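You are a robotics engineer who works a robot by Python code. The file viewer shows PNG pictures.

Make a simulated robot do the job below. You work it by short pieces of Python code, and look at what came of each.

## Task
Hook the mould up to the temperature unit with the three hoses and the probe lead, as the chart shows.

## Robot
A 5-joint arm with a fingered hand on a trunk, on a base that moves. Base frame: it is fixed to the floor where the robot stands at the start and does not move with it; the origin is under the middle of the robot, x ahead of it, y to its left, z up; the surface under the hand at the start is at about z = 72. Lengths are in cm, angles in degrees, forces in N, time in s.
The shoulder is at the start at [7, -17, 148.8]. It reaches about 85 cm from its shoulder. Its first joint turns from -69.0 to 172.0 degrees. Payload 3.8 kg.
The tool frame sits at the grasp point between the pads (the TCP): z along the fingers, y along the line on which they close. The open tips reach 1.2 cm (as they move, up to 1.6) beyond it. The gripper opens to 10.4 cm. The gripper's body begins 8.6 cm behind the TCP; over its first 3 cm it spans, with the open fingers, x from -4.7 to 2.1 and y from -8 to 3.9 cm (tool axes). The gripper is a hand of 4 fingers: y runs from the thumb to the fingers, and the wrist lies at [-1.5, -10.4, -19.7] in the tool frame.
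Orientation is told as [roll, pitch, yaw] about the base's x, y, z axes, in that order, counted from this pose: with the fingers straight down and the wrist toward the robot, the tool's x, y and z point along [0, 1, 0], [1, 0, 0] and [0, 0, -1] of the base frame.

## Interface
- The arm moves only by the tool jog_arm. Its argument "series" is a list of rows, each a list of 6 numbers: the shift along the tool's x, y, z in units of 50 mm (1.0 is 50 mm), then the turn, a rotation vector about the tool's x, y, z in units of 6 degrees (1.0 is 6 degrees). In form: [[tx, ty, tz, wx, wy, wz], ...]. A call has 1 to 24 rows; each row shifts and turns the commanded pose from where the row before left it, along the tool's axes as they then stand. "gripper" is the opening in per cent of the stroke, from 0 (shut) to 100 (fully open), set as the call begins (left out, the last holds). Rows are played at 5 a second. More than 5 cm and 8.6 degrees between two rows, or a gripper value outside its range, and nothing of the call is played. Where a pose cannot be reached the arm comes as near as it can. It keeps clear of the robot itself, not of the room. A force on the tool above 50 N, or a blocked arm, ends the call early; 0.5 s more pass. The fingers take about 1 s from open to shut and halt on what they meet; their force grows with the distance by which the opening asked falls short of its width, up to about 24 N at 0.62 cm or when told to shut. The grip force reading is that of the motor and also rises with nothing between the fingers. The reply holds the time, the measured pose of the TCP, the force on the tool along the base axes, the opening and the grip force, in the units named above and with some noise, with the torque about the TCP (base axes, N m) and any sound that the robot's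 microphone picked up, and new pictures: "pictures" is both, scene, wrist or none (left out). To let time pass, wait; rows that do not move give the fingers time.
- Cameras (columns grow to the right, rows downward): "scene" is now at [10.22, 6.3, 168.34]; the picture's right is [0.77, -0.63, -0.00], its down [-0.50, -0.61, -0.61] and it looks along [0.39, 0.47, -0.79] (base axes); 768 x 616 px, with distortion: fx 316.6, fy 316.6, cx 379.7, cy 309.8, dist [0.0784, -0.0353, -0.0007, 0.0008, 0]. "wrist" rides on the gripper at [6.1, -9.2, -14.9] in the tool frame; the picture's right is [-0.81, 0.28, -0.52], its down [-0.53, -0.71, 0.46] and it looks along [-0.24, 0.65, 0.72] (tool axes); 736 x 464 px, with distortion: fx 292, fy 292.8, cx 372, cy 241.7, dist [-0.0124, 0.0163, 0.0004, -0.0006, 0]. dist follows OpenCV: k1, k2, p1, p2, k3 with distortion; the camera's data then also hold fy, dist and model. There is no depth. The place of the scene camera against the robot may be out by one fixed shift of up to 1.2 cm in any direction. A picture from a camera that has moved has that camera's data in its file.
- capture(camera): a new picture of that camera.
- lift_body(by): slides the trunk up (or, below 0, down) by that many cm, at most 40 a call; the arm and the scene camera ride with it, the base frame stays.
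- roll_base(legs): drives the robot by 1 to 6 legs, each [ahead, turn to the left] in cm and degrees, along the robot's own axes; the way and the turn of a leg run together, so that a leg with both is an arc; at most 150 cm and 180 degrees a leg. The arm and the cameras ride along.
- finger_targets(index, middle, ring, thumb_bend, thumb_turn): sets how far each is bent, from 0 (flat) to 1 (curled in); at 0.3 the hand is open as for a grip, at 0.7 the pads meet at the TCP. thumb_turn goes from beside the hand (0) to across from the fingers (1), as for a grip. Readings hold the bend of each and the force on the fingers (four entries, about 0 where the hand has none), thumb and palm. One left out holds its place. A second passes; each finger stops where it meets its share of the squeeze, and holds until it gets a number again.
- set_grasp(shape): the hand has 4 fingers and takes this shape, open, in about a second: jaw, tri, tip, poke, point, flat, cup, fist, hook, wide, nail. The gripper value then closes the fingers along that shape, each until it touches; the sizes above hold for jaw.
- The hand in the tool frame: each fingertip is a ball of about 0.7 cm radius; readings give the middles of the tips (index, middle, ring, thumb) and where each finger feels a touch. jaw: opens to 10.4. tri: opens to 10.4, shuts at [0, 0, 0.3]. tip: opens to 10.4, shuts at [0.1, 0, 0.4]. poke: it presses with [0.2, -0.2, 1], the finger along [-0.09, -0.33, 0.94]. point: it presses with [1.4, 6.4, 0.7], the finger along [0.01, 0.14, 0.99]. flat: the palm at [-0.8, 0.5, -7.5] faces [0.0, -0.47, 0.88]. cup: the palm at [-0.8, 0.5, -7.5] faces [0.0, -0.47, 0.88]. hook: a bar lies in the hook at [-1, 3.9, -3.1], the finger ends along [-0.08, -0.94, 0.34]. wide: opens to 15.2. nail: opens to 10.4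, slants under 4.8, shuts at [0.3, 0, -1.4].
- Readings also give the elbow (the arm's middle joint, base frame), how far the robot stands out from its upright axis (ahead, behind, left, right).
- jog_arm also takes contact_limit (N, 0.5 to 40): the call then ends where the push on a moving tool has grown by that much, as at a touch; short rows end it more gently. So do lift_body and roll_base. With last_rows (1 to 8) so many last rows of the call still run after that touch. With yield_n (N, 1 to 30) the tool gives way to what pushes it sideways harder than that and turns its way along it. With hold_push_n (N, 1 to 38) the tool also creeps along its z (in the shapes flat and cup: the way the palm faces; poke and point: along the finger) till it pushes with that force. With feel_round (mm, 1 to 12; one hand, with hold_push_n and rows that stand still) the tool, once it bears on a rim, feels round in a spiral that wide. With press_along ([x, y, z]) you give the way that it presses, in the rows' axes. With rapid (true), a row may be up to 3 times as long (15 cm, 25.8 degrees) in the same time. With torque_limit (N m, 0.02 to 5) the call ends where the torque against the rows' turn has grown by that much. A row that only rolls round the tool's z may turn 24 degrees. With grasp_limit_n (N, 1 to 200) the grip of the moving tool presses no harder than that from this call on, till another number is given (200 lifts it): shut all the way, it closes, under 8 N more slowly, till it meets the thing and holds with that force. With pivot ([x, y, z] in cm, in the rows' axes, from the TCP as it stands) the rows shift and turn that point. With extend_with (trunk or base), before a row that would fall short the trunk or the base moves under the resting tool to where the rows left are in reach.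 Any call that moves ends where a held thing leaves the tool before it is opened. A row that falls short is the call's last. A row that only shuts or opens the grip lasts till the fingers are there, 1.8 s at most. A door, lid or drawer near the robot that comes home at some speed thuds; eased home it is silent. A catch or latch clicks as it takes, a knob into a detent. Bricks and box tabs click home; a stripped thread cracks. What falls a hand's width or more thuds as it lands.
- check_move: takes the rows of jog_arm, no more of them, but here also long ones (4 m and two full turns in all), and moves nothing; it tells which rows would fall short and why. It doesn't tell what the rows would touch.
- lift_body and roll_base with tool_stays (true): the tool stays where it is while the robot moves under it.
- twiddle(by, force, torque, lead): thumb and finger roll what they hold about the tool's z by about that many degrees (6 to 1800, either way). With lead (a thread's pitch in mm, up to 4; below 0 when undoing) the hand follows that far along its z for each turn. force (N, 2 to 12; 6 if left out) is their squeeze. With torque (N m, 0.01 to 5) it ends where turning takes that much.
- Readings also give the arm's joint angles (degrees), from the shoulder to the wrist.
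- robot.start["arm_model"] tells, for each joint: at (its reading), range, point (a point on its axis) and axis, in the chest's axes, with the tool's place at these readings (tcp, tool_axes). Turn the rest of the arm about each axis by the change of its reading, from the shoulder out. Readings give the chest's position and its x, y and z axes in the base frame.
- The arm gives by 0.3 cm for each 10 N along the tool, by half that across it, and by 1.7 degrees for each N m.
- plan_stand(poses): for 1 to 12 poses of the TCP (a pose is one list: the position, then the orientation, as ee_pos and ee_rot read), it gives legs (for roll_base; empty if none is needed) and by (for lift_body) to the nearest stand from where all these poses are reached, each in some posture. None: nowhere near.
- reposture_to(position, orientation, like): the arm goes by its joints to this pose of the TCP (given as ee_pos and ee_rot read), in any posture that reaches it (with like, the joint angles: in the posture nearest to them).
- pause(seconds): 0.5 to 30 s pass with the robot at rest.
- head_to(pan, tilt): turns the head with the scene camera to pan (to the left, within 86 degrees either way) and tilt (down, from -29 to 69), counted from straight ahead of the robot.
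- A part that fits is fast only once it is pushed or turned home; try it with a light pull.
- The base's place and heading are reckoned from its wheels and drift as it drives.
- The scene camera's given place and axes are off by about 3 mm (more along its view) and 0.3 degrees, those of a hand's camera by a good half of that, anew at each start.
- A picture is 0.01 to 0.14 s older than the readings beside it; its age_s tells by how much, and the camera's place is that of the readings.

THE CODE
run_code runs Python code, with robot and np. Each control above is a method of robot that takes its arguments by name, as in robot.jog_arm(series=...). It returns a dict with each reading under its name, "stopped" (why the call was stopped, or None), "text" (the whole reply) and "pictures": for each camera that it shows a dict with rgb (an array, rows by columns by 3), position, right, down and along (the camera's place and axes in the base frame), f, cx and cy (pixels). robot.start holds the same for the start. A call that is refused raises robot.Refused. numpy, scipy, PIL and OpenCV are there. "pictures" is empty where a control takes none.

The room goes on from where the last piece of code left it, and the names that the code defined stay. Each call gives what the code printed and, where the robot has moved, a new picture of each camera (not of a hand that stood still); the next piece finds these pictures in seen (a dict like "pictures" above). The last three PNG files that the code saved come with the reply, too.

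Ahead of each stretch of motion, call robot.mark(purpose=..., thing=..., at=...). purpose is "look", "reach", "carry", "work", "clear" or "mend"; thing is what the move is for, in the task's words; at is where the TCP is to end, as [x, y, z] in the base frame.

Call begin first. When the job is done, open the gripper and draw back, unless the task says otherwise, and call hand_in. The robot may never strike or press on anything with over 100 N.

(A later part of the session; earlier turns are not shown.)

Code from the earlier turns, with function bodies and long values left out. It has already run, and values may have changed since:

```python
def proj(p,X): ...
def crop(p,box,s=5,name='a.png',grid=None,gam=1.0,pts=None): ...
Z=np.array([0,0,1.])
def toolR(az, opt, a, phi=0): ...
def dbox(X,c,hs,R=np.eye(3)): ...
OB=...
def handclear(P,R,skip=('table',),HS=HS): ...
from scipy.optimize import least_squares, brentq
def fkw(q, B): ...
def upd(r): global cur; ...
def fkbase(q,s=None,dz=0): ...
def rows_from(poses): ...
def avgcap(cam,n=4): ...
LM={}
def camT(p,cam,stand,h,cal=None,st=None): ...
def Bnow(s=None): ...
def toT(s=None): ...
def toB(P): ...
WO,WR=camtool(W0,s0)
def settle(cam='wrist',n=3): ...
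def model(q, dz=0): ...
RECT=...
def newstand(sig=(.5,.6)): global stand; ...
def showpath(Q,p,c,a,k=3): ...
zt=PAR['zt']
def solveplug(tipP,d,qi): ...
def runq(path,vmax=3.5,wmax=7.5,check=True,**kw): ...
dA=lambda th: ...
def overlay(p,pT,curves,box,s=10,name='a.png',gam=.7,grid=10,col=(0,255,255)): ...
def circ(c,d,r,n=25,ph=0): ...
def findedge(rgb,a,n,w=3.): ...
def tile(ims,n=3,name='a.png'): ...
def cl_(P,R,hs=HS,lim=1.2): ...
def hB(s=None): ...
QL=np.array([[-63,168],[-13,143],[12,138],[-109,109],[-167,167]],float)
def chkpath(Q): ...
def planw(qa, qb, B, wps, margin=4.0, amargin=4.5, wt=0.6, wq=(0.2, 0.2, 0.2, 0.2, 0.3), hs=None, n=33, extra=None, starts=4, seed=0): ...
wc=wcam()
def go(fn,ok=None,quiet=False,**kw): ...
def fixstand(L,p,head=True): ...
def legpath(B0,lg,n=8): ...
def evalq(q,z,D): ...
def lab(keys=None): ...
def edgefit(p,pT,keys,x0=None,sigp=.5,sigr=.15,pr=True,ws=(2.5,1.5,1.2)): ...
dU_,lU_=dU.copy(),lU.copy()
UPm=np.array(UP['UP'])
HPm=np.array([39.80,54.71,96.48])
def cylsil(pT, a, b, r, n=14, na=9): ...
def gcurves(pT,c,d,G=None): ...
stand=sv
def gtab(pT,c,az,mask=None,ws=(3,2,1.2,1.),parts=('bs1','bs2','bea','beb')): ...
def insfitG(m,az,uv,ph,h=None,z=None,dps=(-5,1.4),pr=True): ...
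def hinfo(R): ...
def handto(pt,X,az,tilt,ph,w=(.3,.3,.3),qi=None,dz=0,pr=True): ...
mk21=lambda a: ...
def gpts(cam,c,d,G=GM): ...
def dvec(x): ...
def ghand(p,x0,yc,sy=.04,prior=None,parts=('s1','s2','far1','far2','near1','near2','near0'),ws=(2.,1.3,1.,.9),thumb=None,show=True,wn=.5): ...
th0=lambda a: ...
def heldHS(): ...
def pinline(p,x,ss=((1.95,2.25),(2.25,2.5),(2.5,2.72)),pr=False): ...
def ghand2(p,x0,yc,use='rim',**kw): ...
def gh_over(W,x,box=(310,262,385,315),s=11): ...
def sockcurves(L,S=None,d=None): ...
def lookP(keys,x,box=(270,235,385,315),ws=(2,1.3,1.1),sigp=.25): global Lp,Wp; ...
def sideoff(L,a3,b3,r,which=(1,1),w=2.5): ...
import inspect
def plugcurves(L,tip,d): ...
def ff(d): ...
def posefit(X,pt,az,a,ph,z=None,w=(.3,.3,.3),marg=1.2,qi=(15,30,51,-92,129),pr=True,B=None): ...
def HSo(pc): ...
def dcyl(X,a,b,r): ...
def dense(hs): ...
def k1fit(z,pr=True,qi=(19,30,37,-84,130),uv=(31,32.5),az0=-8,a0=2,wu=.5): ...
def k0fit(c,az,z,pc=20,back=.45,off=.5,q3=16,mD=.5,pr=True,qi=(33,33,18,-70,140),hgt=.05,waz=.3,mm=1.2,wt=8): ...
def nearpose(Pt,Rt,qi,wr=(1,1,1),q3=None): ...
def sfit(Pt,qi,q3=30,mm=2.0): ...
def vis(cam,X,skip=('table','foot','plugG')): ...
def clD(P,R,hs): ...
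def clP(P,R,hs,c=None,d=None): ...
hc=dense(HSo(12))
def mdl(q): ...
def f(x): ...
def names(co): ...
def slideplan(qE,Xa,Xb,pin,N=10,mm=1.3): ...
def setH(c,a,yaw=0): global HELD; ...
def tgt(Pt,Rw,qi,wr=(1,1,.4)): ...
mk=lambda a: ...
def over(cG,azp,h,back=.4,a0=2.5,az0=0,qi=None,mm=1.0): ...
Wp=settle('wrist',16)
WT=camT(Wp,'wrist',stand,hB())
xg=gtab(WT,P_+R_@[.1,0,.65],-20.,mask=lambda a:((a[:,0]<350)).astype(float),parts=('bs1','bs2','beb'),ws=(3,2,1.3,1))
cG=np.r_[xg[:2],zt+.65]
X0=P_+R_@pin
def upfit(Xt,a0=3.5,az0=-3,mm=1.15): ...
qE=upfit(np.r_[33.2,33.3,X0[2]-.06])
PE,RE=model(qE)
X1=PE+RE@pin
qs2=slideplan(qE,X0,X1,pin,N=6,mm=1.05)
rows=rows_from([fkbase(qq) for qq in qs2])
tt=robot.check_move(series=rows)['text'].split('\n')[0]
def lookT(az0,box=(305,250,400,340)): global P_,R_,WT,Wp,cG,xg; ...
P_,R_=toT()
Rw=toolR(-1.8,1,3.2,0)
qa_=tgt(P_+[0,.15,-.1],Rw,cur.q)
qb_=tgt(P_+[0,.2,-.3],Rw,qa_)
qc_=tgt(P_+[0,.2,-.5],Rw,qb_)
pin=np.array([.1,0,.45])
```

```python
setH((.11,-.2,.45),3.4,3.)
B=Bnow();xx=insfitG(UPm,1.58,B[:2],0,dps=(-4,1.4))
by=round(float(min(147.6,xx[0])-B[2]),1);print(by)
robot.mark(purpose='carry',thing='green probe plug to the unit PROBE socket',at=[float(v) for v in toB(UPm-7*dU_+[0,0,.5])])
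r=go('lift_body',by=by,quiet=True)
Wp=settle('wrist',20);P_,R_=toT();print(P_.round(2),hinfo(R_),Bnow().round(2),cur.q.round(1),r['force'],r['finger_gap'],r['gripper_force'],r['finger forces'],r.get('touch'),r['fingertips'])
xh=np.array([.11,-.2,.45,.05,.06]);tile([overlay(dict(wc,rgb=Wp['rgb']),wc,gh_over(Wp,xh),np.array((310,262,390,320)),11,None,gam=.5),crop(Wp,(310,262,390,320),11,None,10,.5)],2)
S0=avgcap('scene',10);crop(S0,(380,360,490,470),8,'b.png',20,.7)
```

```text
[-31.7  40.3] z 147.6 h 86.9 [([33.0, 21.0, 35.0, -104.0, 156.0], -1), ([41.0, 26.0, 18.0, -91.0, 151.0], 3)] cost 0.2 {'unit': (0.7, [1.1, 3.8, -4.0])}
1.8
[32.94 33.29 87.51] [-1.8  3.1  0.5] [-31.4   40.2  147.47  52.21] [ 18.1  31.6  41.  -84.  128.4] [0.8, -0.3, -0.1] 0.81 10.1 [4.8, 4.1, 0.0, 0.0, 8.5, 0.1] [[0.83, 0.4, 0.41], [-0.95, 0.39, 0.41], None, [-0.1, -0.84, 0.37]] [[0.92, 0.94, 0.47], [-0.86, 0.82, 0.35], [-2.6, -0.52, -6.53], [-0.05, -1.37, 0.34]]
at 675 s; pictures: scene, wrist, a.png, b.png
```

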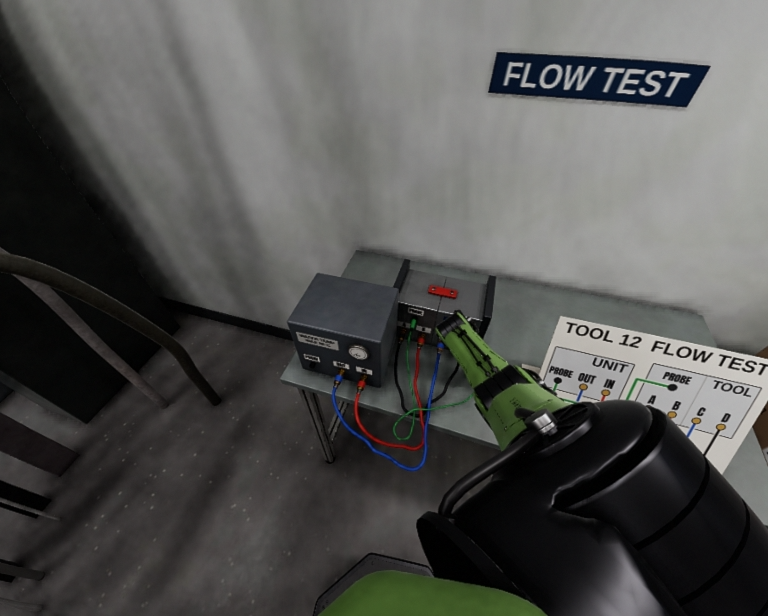

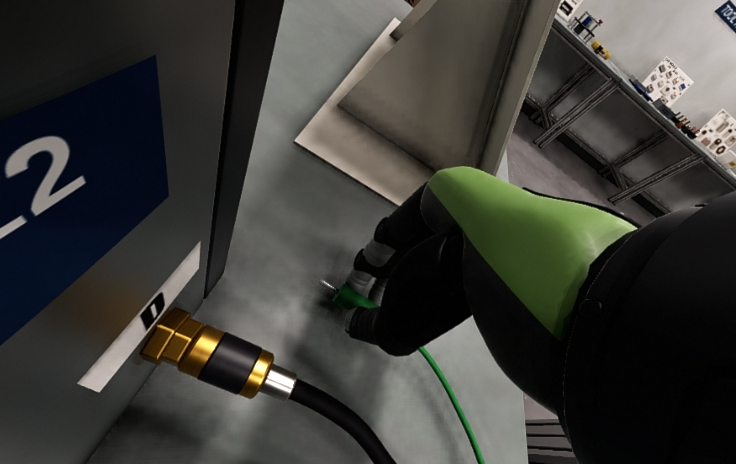

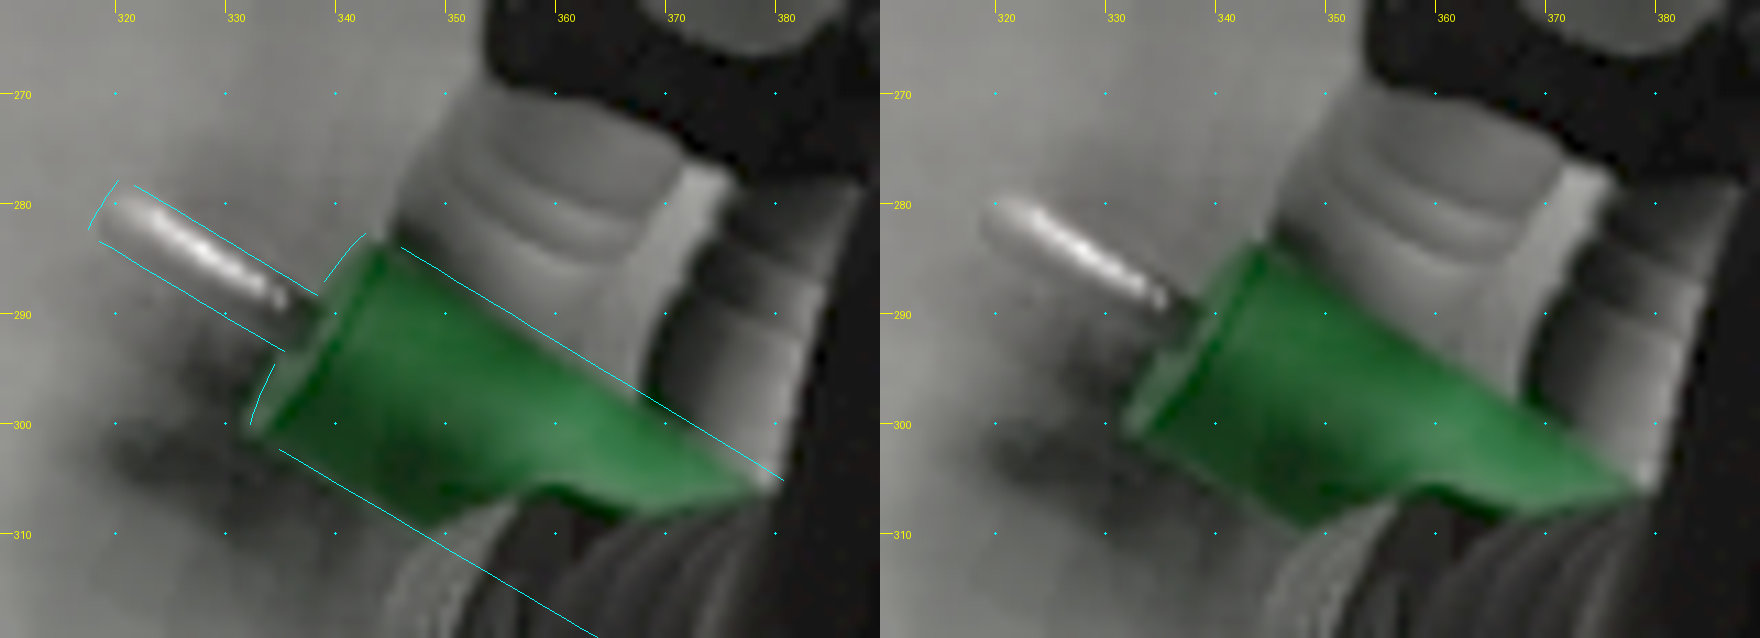

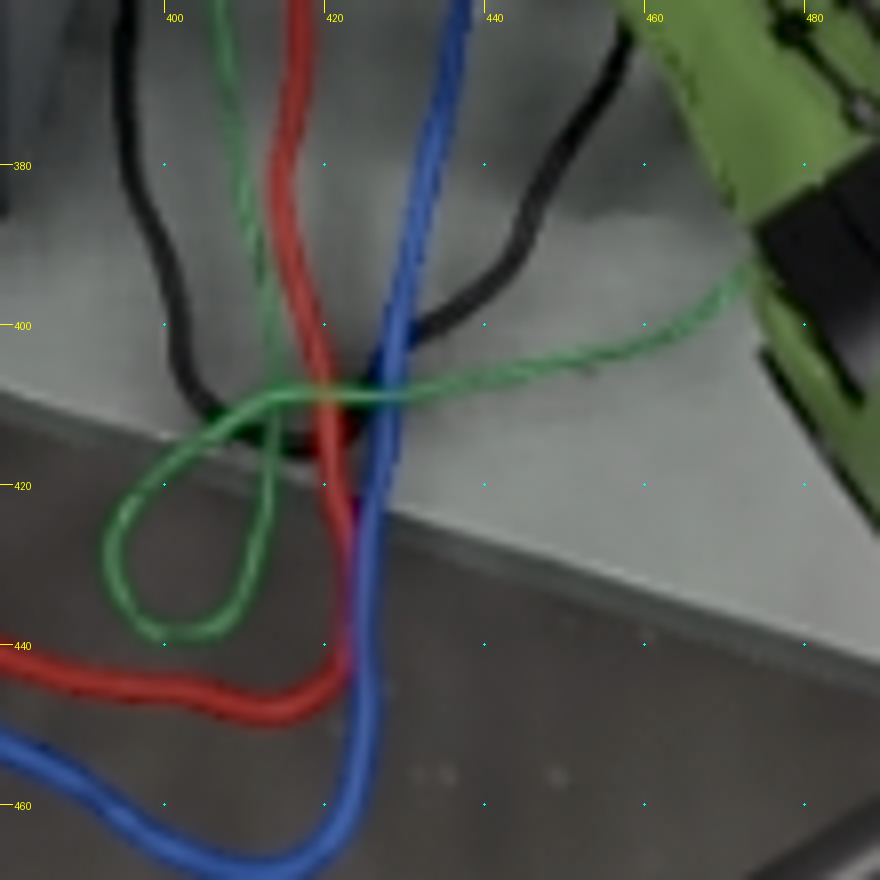

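```python
xh,Hh,im=ghand2(Wp,xh,-.22,use='rim',thumb=lambda a:(a[:,0]<376)&~((a[:,1]>304)&(a[:,0]>346)));im.save('a.png');xh1=xh.copy()
xh2,_,_=ghand2(Wp,xh1,-.22,use='hl',thumb=lambda a:(a[:,0]<376)&~((a[:,1]>304)&(a[:,0]>346)))
setH((.11,-.22,.45),3.4,3.)
B=Bnow();hs=heldHS()
xx=insfitG(UPm,1.58,B[:2],0,z=B[2],dps=(-4,1.4));hF=xx[1];qSo=xx[2:7]
BF=np.r_[B[:3],hF]
def carryfit(qi,zmin=98,wq=np.array([1,1,1,1,.6])):
    D=legpath(B,[(0,hF-B[3])],8)
    def f(q):
        P,RR,c,a=evalq(q,B[2],D);pa=P[0]-toT()[0];pb=P[-1]-fkw(qSo,BF)[0]
        return np.r_[.1*wq*(q-cur.q),.1*wq*(q-qSo),.25*pa,.25*pb,3*np.clip(6-c,0,None),3*np.clip(6-a,0,None),3*max(0,zmin-P[0,2]),3*np.clip(QL[:,0]+3-q,0,None),3*np.clip(q-QL[:,1]+3,0,None)]
    s=least_squares(f,qi);q=s.x;P,RR,c,a=evalq(q,B[2],D);print(q.round(1),'cost %.1f'%s.cost,P[[0,4,8]].round(1).tolist(),hinfo(RR[0]),hinfo(RR[-1]),c.min().round(1),a.min().round(1));return q
for qi in[(22,22,58,-104,145),(10,15,80,-90,150),(15,25,50,-80,150)]:
    qC=carryfit(np.array(qi,float))
qC=carryfit(qC,zmin=95)
```

```text
pin: highlight [0.04, -0.02, -0.03] rims [-0.45, 0.1, -0.0] width [5.1, 6.8, 7.0]
in hand [ 0.094 -0.22   0.509  0.101  0.053] sd [0.016 0.026 0.047 0.011 0.017] tip [2.97 0.07 0.66] tip px [319.5 278.7]
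pin: highlight [0.05, -0.0, -0.01] rims [-0.4, 0.1, -0.0] width [5.0, 6.8, 7.0]
in hand [ 0.094 -0.22   0.505  0.101  0.053] sd [0.016 0.026 0.047 0.011 0.017] tip [2.98 0.07 0.66] tip px [319.5 278.7]
[-31.4  40.2] z 147.5 h 87.5 [([33.0, 22.0, 34.0, -105.0, 156.0], -2), ([41.0, 26.0, 18.0, -92.0, 151.0], 2)] cost 0.4 {'unit': (0.7, [1.1, 3.8, -4.0])}
[ -16.5   27.4  117.1 -106.1  135.9] cost 108.0 [[16.4, 42.7, 98.3], [13.4, 57.0, 98.3], [6.2, 69.8, 98.3]] [15.9 13.6 13.6] [51.2 13.6 13.6] 5.4 14.4
[  10.8    1.5   96.9 -106.3  148.5] cost 135.7 [[12.4, 67.6, 98.5], [2.0, 79.6, 98.5], [-11.5, 87.8, 98.5]] [-6.6  2.  37.4] [28.7  2.  37.4] 4.7 12.2
[ -16.7   26.5  117.2 -106.1  144.2] cost 108.2 [[16.3, 42.9, 98.2], [13.2, 57.2, 98.2], [6.0, 70.0, 98.2]] [ 7.6 16.2 16.6] [42.9 16.2 16.6] 5.4 14.6
[ -16.7   26.5  117.2 -106.1  144.2] cost 108.2 [[16.3, 42.9, 98.2], [13.2, 57.2, 98.2], [6.0, 70.0, 98.2]] [ 7.6 16.2 16.6] [42.9 16.2 16.6] 5.4 14.6
at 675 s; pictures: a.png
```

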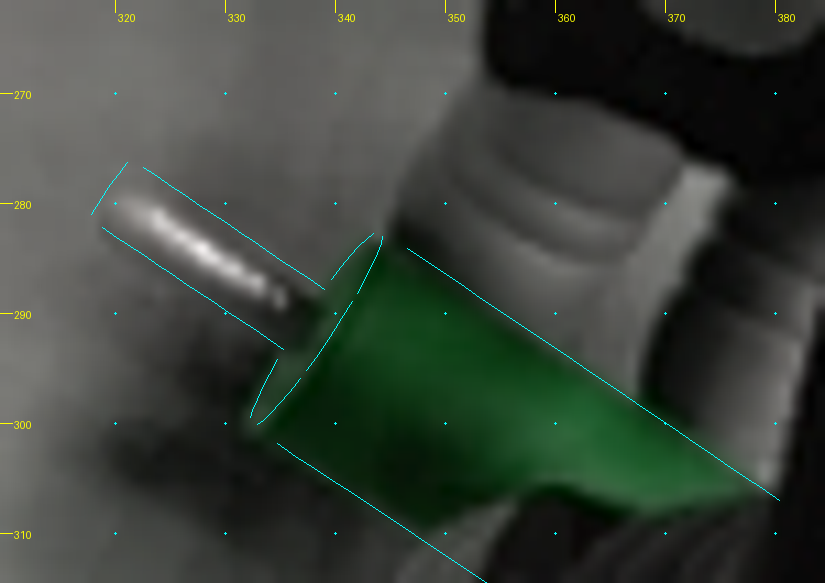

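```python
setH((.1,-.22,.47),3.3,4.)
hs=heldHS();xx=insfitG(UPm,1.58,B[:2],0,z=B[2],dps=(-4,1.4));hF=xx[1];qSo=xx[2:7];BF=np.r_[B[:3],hF]
def carryfit(qi,zmin=98,wq=np.array([1,1,1,1,.6]),mg=4.5):
    D=legpath(B,[(0,hF-B[3])],8)
    def f(q):
        P,RR,c,a=evalq(q,B[2],D);pa=P[0]-toT()[0];pb=P[-1]-fkw(qSo,BF)[0]
        return np.r_[.1*wq*(q-cur.q),.1*wq*(q-qSo),.25*pa,.25*pb,5*np.clip(mg-c,0,None),3*np.clip(6-a,0,None),3*max(0,zmin-P[0,2]),3*np.clip(QL[:,0]+3-q,0,None),3*np.clip(q-QL[:,1]+3,0,None)]
    s=least_squares(f,qi);q=s.x;P,RR,c,a=evalq(q,B[2],D);print(q.round(1),'cost %.1f'%s.cost,P[[0,4,8]].round(1).tolist(),hinfo(RR[0]),hinfo(RR[-1]),c.round(1),a.min().round(1));return q
qC=carryfit(qC)
Q1,p,c_,a_=planw(cur.q,qC,B,[(30.5,33.6,90.5),(24,36.5,95.5)],margin=3.5,amargin=5,hs=hs,wt=.5)
showpath(Q1,p,c_,a_,3);print(chkpath(Q1))
print([hinfo(model(qq)[1]).tolist() for qq in Q1[::6]])
print(robot.check_move(series=[[0]*6])['text'])
```

```text
[-31.4  40.2] z 147.5 h 88.4 [([33.0, 22.0, 34.0, -105.0, 155.0], -3), ([40.0, 27.0, 18.0, -92.0, 150.0], 1)] cost 0.5 {'unit': (0.7, [1.1, 3.8, -4.0])}
[ -13.8   26.5  113.1 -106.   144. ] cost 95.2 [[17.8, 43.1, 97.6], [14.5, 58.2, 97.6], [6.6, 71.6, 97.6]] [ 6.2 15.9 15.6] [42.4 15.9 15.6] [7.4 6.5 6.7 4.7 4.3 4.7 4.5 5.4 6.6] 12.7
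    [ 18.  32.  41. -84. 128.] [32.8 33.2 87.4] hand 1.1 arm 6.9
    [ 14.  32.  51. -91. 130.] [31.7 33.3 89. ] hand 2.1 arm 8.5
    [ 10.  32.  60. -97. 131.] [30.4 33.5 90.7] hand 2.8 arm 9.8
    [   6.   32.   69. -102.  132.] [29.  33.8 92.2] hand 3.5 arm 9.5
    [   2.   32.   78. -106.  134.] [27.4 34.5 93.4] hand 4.4 arm 9.3
    [  -2.   32.   85. -108.  135.] [25.8 35.4 94.4] hand 5.7 arm 9.3
    [  -5.   32.   92. -109.  137.] [24.3 36.4 95.3] hand 6.7 arm 9.9
    [  -8.   31.   98. -109.  138.] [22.8 37.5 96. ] hand 7.7 arm 10.8
    [ -10.   30.  103. -109.  140.] [21.4 38.9 96.6] hand 7.7 arm 11.9
    [ -12.   29.  107. -108.  141.] [20.  40.4 97. ] hand 7.5 arm 12.9
    [ -13.   28.  111. -107.  143.] [18.6 42.1 97.3] hand 7.5 arm 13.9
    [ -14.   26.  113. -106.  144.] [17.8 43.1 97.6] hand 7.4 arm 14.7
every row is in reach
[[-1.8, 3.1, 0.5], [-0.7, 3.7, -2.9], [2.1, 5.9, -3.2], [5.5, 9.1, -0.2], [7.5, 12.4, 5.2], [6.9, 15.0, 12.7]]
every row is in reach
fingertips at the last pose, as now bent (base frame): [[27.1, 36.0, 87.1], [25.3, 35.8, 87.1], [23.2, 36.7, 93.8], [25.8, 38.1, 87.2]]
at 675 s; pictures: scene, wrist
```

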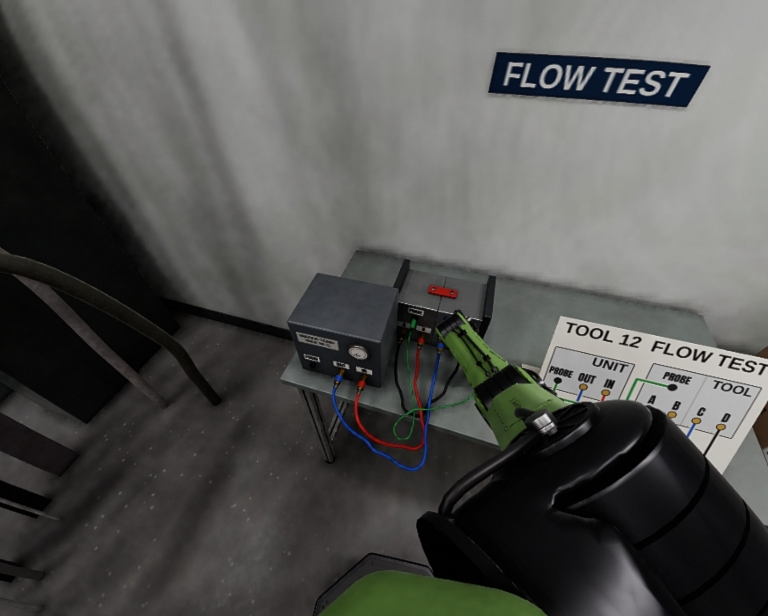

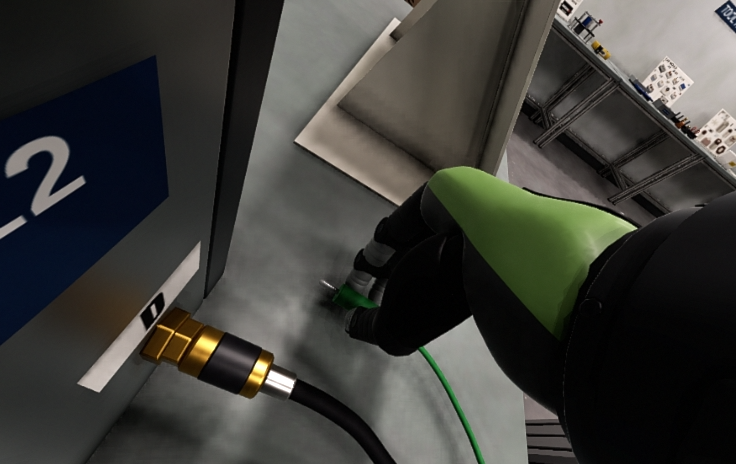

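```python
for hh in(80,82,84,86): xx=insfitG(UPm,1.58,B[:2],0,z=B[2],h=hh,dps=(-6,1.4))
robot.mark(purpose='carry',thing='green probe plug to the unit PROBE socket',at=[float(v) for v in toB(UPm-7*dU_+[0,0,.5])])
r=runq(Q1,vmax=2.2,wmax=5)
print(r.get('touch'),toT()[0].round(2))
```

```text
[-31.4  40.2] z 147.5 h 80.0 [([24.0, 15.0, 58.0, -106.0, 157.0], 11), ([35.0, 21.0, 36.0, -95.0, 150.0], 9)] cost 2.0 {'unit': (0.7, [1.1, 3.8, -4.0])}
[-31.4  40.2] z 147.5 h 82.0 [([26.0, 16.0, 54.0, -107.0, 157.0], 7), ([36.0, 22.0, 32.0, -95.0, 151.0], 7)] cost 2.6 {'unit': (0.7, [1.1, 3.8, -4.0])}
[-31.4  40.2] z 147.5 h 84.0 [([27.0, 18.0, 49.0, -108.0, 157.0], 4), ([37.0, 23.0, 28.0, -95.0, 151.0], 5)] cost 3.2 {'unit': (0.7, [1.1, 3.8, -4.0])}
[-31.4  40.2] z 147.5 h 86.0 [([29.0, 19.0, 45.0, -108.0, 157.0], 1), ([39.0, 25.0, 24.0, -94.0, 151.0], 3)] cost 3.6 {'unit': (0.7, [1.1, 3.8, -4.0])}
rows 12
stopped None; time_s 678.2; ee_pos [9.65, 43.84, 97.53]; ee_rot [16.4, 14.3, -69.6]; force [-1.0, -0.6, -0.3]; torque [-0.01, -0.01, -0.01]
finger_gap 0.76; gripper_force 10.2; finger forces [4.1, 4.7, 0.0, 0.0, 8.3, 0.0]
fingertips [[0.92, 0.94, 0.47], [-0.83, 0.95, 0.36], [-2.51, -0.36, -6.59], [-0.05, -1.37, 0.34]]
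joint angles [-13.6, 26.5, 0.0, 112.9, 0.0, -106.1, 144.0]; chest position [-38.26, 32.14, 147.47]; 
  >> touch: [[0.88, 0.38, 0.62], [-0.93, 0.33, 0.38], -, [-0.11, -0.92, 0.41]]
  >> joints allow a turn about the tool's z of: [0.0, 0.0]
q err [ 0.208  0.017 -0.204 -0.056  0.026]
[[0.88, 0.38, 0.62], [-0.93, 0.33, 0.38], None, [-0.11, -0.92, 0.41]] [17.84 43.24 97.53]
at 678 s; pictures: scene, wrist
```

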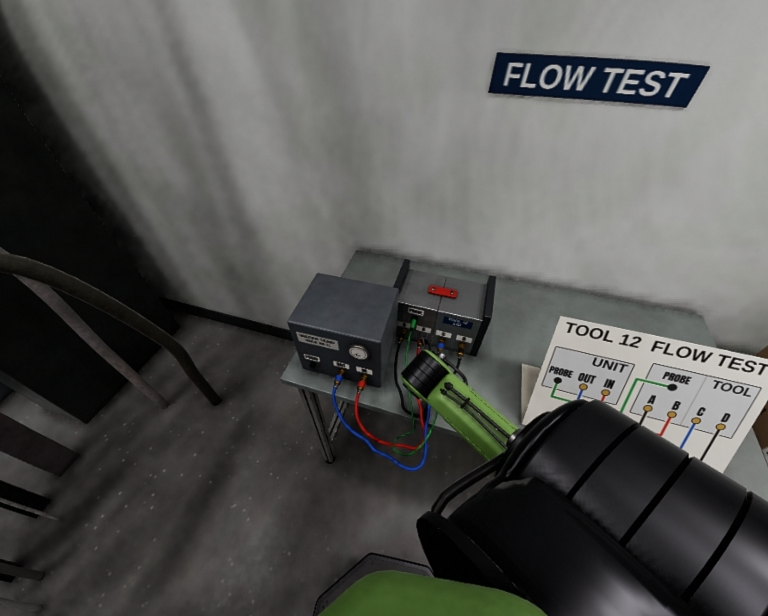

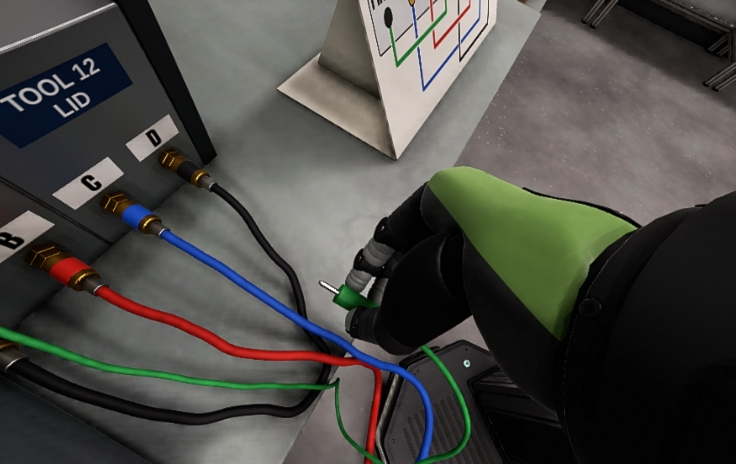

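```python
Wp=settle('wrist',16);S0=avgcap('scene',12);crop(S0,(350,380,460,490),8,'b.png',20,.6);crop(Wp,(290,330,500,464),6,'c.png',20,.6)
xh,Hh,im=ghand2(Wp,xh1,-.24,use='rim',thumb=lambda a:(a[:,0]<376)&~((a[:,1]>304)&(a[:,0]>346)));im.save('a.png')
```

```text
pin: highlight [0.09, 0.13, 0.13] rims [-0.05, -0.05, -0.05] width [4.5, 4.5, 4.5]
in hand [ 0.145 -0.23   0.494  0.119  0.173] sd [0.017 0.028 0.051 0.012 0.02 ] tip [2.98 0.12 1.  ] tip px [317.7 280.1]
at 678 s; pictures: b.png, c.png, a.png
```

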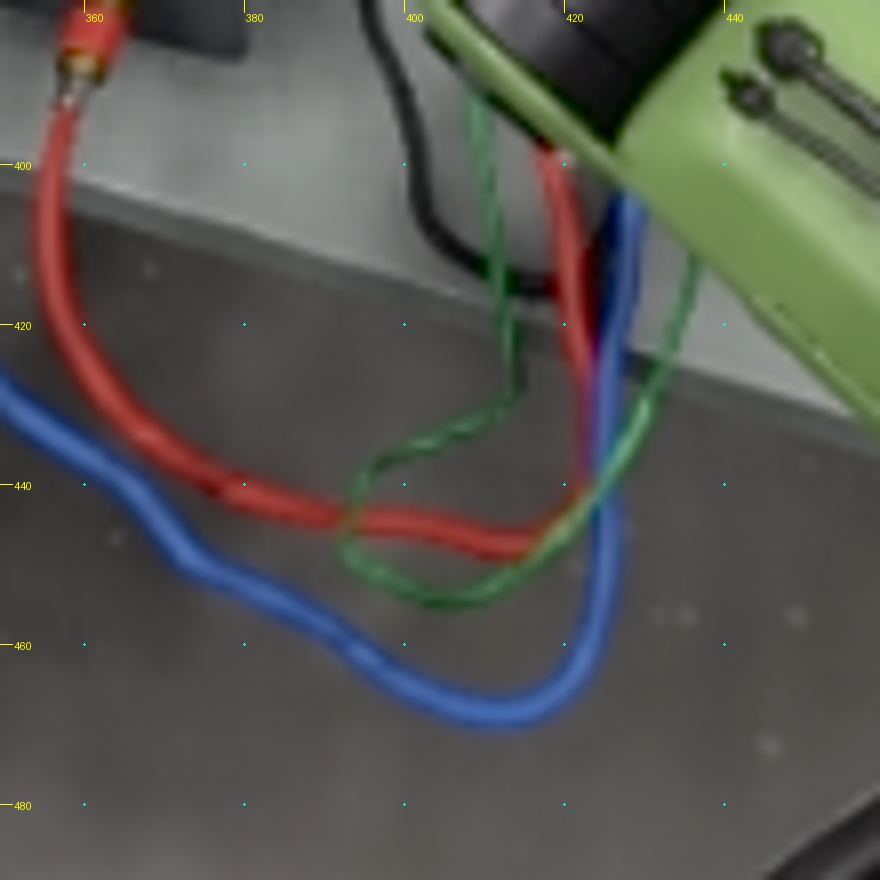

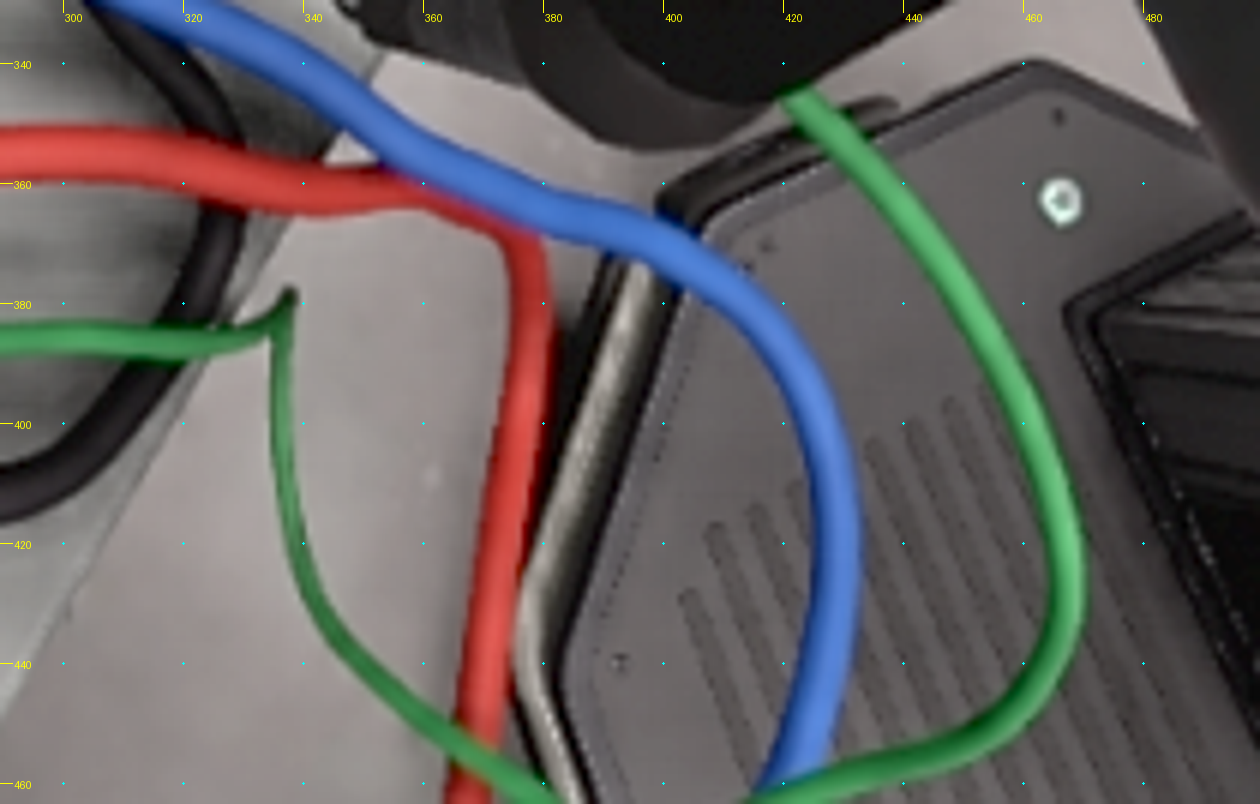

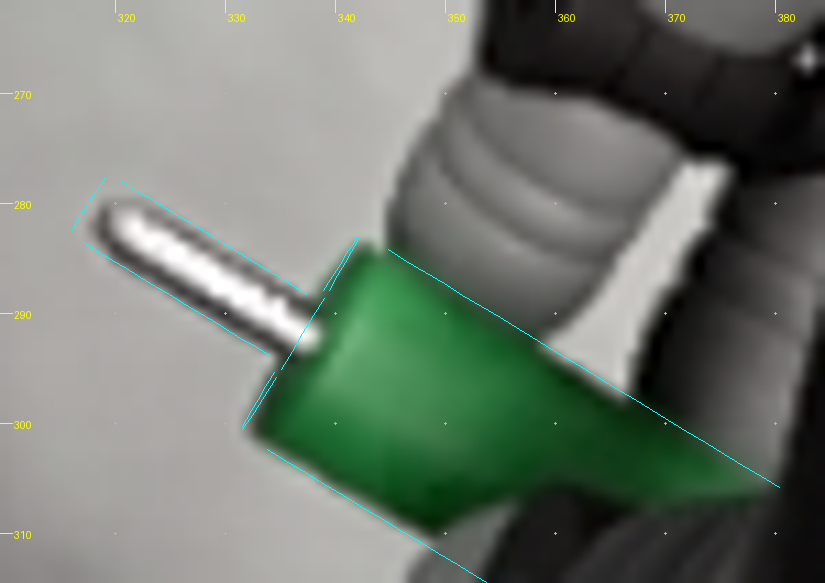

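```python
rr=robot.capture(camera='wrist');print(rr.keys())
def touchavg(n=30):
    T_=[];F_=[]
    for i in range(n):
        rr=robot.capture(camera='wrist')
        if rr.get('touch'): T_.append([rr['touch'][k] if rr['touch'][k] is not None else [np.nan]*3 for k in(0,1,3)]);F_.append(rr['fingertips'])
    if T_: print(np.nanmean(T_,0).round(3).tolist(),np.nanstd(T_,0).round(2).tolist(),np.mean(F_,0).round(2).tolist())
    return T_
T_=touchavg()
for pz in(.02,.06,.1):
    print(pz)
    pl=None
    def pri(x,pz=pz):
        return np.r_[[((a+n*rc)-proj(wc,x[:3]+s_*dvec(x)))@n/.12 for s_,a,n,hc_,rc,wd in pl],(x[4]-pz)/.003]
    xx_=np.array([.1,-.23,.47,.05,pz]);pl=pinline(Wp,xh,pr=False)
    xx_,_,im=ghand(Wp,xx_,-.23,prior=pri,parts=('s1','s2','far1','far2'),thumb=lambda a:(a[:,0]<376)&~((a[:,1]>304)&(a[:,0]>346)))
    if pz==.06: im.save('a.png');xh3=xx_.copy()
```

```text
dict_keys(['stopped', 'text', 'taken', 'pictures'])
0.02
in hand [ 0.086 -0.217  0.523  0.033  0.02 ] sd [0.017 0.03  0.054 0.005 0.003] tip [ 2.98 -0.12  0.58] tip px [318.7 280.7]
0.06
in hand [ 0.095 -0.218  0.518  0.055  0.06 ] sd [0.017 0.03  0.053 0.005 0.003] tip [ 2.99 -0.06  0.69] tip px [318.4 280.5]
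0.1
in hand [ 0.107 -0.219  0.515  0.077  0.1  ] sd [0.017 0.029 0.052 0.005 0.003] tip [2.98 0.   0.8 ] tip px [318.1 280.4]
at 678 s; pictures: a.png
```

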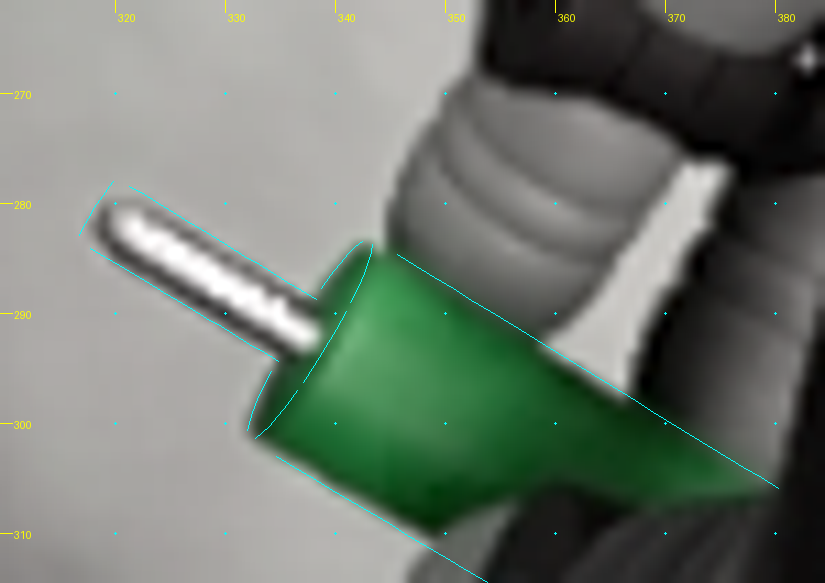

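```python
xh=xh3.copy();HELD=dict(tip=xh[:3]+2.87*dvec(xh),d=dvec(xh),opt=1);hs=heldHS();B=Bnow()
turn=round(83-B[3],1);D=legpath(B,[(0,turn)],10);Pp,RR,cc,aa=evalq(cur.q,B[2],D);print(turn,cc.round(1),aa.min(),Pp[-1].round(1));assert cc.min()>3.5
robot.mark(purpose='carry',thing='green probe plug to the unit PROBE socket',at=[float(v) for v in toB(UPm-7*dU_+[0,0,.5])])
r=go('roll_base',legs=[[0,turn]],contact_limit=5,ok='');newstand();print(Bnow().round(2),toT()[0].round(2))
```

```text
30.8 [7.3 6.7 6.5 6.8 5.2 3.9 4.1 4.4 4.3 4.5 5.3] 12.561763741620979 [ 9.5 68.  97.6]
[roll_base] stopped None; time_s 683.0; ee_pos [-3.16, 66.81, 97.5]; ee_rot [16.2, 14.4, -38.5]; force [0.3, 0.3, 0.3]; torque [0.01, 0.02, 0.01]
finger_gap 0.8; gripper_force 10.0; finger forces [3.6, 5.1, 0.0, 0.1, 8.6, 0.0]
fingertips [[0.92, 0.94, 0.47], [-0.77, 0.81, 0.33], [-2.51, -0.36, -6.59], [-0.05, -1.37, 0.34]]
joint angles [-13.6, 26.5, 0.0, 112.9, 0.0, -106.2, 143.9]; chest position [-38.26, 32.14, 147.47]; 
  >> touch: [[0.89, 0.46, 0.52], [-0.79, 0.43, 0.3], -, [-0.16, -0.87, 0.45]]
[-31.39  40.23 147.47  83.06] [ 9.31 68.12 97.5 ]
at 683 s; pictures: scene, wrist
```

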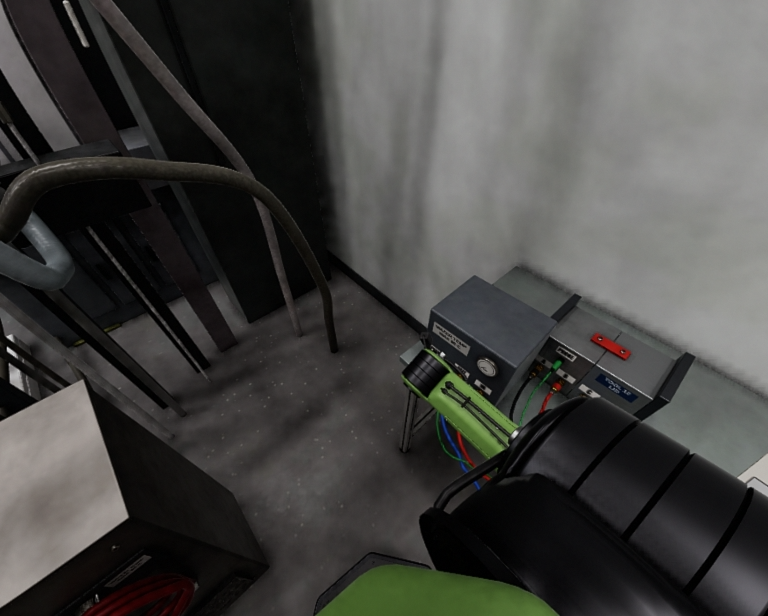

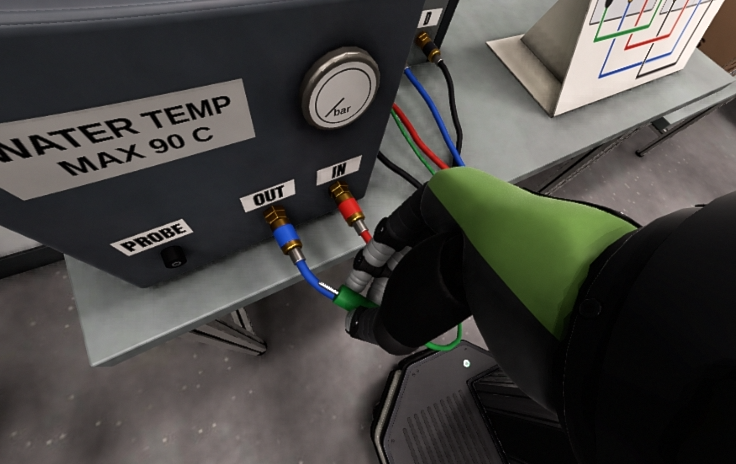

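```python
print(list(RECT))
Wp=settle('wrist',20);WT=camT(Wp,'wrist',stand,hB());Lp,xe=edgefit(Wp,WT,('up','uo','ui'),sigp=.6,sigr=.3,ws=(5,3,2,1.3,1.1))
SOCK=UPm.copy();dU=dU_.copy();lU=lU_.copy()
tile([overlay(Lp,Lp,lab(('up','uo','ui'))+sockcurves(Lp),np.array((100,145,380,285)),5,None,gam=.6)],1,'a.png')
tile([overlay(Lp,Lp,lab(('up',))+sockcurves(Lp),np.array((150,230,200,280)),16,None,gam=.45),crop(Wp,(150,230,200,280),16,None,10,.4)],2,'b.png')
WU1=(Wp,Lp)
```

```text
['p', 'b', 'lc', 'ld', 't', 'ui', 'uo', 'up']
edgefit [ 0.   -0.07  0.1   0.54 -0.    0.   -0.07] med 0.08 TCP shift [0.   0.1  0.06] TCP [ 9.49 68.29 97.71]
at 683 s; pictures: a.png, b.png
```

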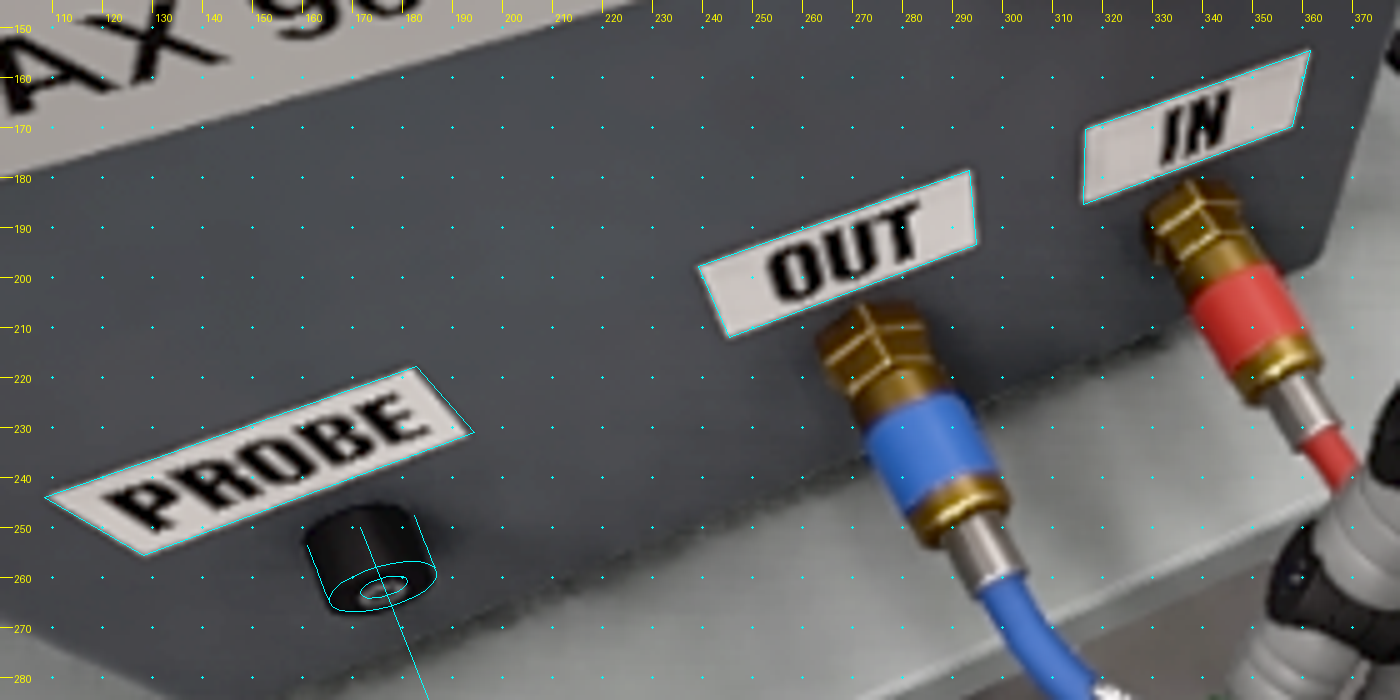

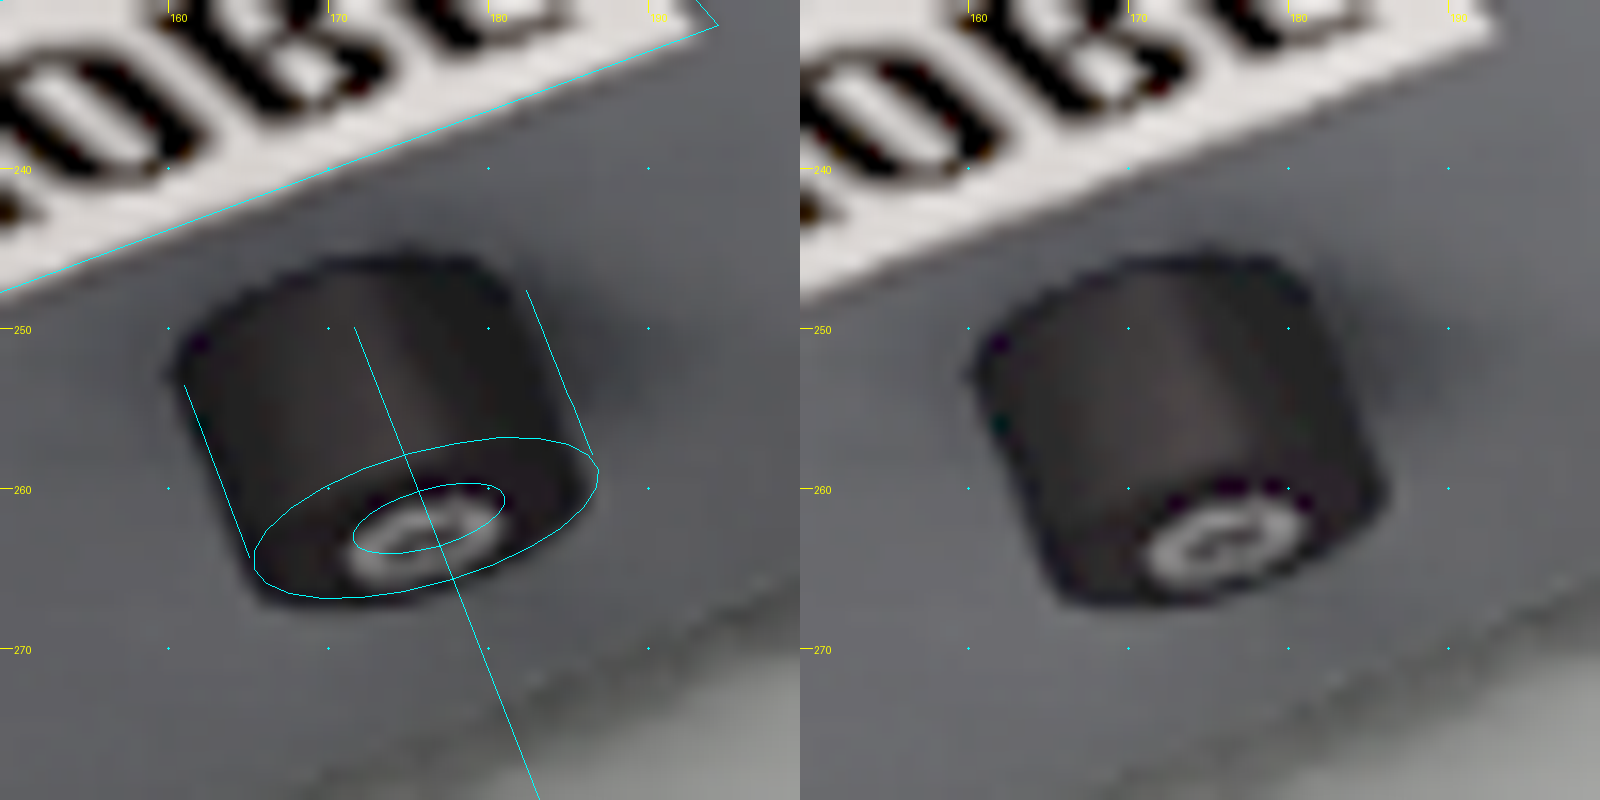

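```python
fixstand(Lp,Wp)
cU=np.mean([LM['up'+s] for s in('TL','TR','BR','BL')],0);print('label centre',cU.round(2),'rel',[(cU-UPm)@e for e in(dU,lU,Z)])
cP=np.mean([LM['p'+s] for s in('TL','TR','BR','BL')],0);print('mould label rel',(cP-HPm).round(2))
faceS=(cU-UPm)@dU
def sockpts(L,x):
    S=UPm+lU*x[0]+Z*x[1]+dU*(faceS-x[2]);Bs=UPm+lU*x[0]+Z*x[1]+dU*faceS;C_=cylsil(L,S,Bs,x[3],8);w=L['position']-S;w-=dU*(w@dU);e1=w/np.linalg.norm(w);e2=np.cross(dU,e1);t=np.radians(np.linspace(-70,70,14))
    arc=lambda c,sg:c+x[3]*(sg*np.outer(np.cos(t),e1)+np.outer(np.sin(t),e2));return [C_['s1'],C_['s2'],arc(Bs,1),arc(S,-1)]
def sockfit(Ls,x0=(0,0,1.2,.74),ws=(1.8,1.3,1.),sig=(1,1,.1,.1),use=None):
    x=np.array(x0,float);use=use or [(0,1,2,3)]*len(Ls)
    for w in ws:
        E=[]
        for L,us in zip(Ls,use):
            for k,X in enumerate(sockpts(L,x)):
                a=proj(L,X);t=np.gradient(a,axis=0);t/=np.linalg.norm(t,axis=1)[:,None];n=np.c_[-t[:,1],t[:,0]];uv,st=findedge(L['rgb'],a,n,w);E.append((uv,n,np.clip(st/10,0,1)*(k in us)))
        f=lambda x:np.r_[np.concatenate([((uv-proj(L,X))*n).sum(1)*wt/.3 for (L,X),(uv,n,wt) in zip([(L,X) for L in Ls for X in sockpts(L,x)],E)]),(x-x0)/np.array(sig)]
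        s=least_squares(f,x,loss='soft_l1');x=s.x
    print('socket dv dz L r',x.round(3),'sd',np.sqrt(np.diag(np.linalg.inv(s.jac.T@s.jac))).round(3));return x
xs_=sockfit([Lp]);S_=UPm+lU*xs_[0]+Z*xs_[1]+dU*(faceS-xs_[2])
overlay(Lp,Lp,sockpts(Lp,xs_)+[circ(S_,dU,.33)],np.array((150,230,200,280)),16,'b.png',gam=.45);print(S_)
B=Bnow();print(B)
for dp in(-5,-4,-2,0,1.4):
    qq,e,ph=solveplug(S_+dU*dp,dU,np.array([27,18,49,-106,157.]));Pq,Rq=model(qq);cam=Pq+Rq@WO;Lr=cam+np.outer(np.linspace(0,.97,100),S_-cam)
    print(dp,qq.round(1),'e %.3f phi %.1f'%(e,ph),Pq.round(1),cam.round(1),'view %.1f'%dbox(Lr,*OB['unit']).min(),{k:float(v[0]) for k,v in cl_(Pq,Rq,HSo(13),3).items()})
```

```text
stand moved [0.   0.1  0.06] turn 0.00
label centre [20.94 78.88 93.58] rel [1.0999999999999968, -1.0045620414236843e-14, 2.7469531660758832]
mould label rel [ 1.17 -0.03  2.71]
socket dv dz L r [0.036 0.096 1.2   0.748] sd [0.006 0.018 0.014 0.006]
[19.736 78.884 90.928]
[-31.381  40.327 147.47   83.062]
-5 [  27.6   17.8   48.8 -106.9  157.2] e 0.000 phi 4.5 [11.8 78.4 91.4] [ 16.3  86.7 107.5] view 1.3 {}
-4 [  28.9   18.5   46.2 -105.6  156.3] e 0.000 phi 4.3 [12.8 78.4 91.4] [ 17.3  86.8 107.4] view 1.3 {}
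-2 [  31.5   20.1   40.7 -102.6  154.6] e 0.000 phi 4.3 [14.8 78.5 91.4] [ 19.3  86.8 107.4] view 1.2 {'unit': 2.8}
0 [ 34.3  21.6  34.8 -98.9 152.8] e 0.000 phi 4.7 [16.8 78.5 91.4] [ 21.3  86.8 107.5] view 0.2 {'unit': 2.2}
1.4 [ 36.4  22.7  30.2 -95.8 151.5] e 0.000 phi 5.3 [18.2 78.6 91.4] [ 22.7  86.6 107.6] view -0.4 {'unit': 0.8}
at 683 s; pictures: b.png
```

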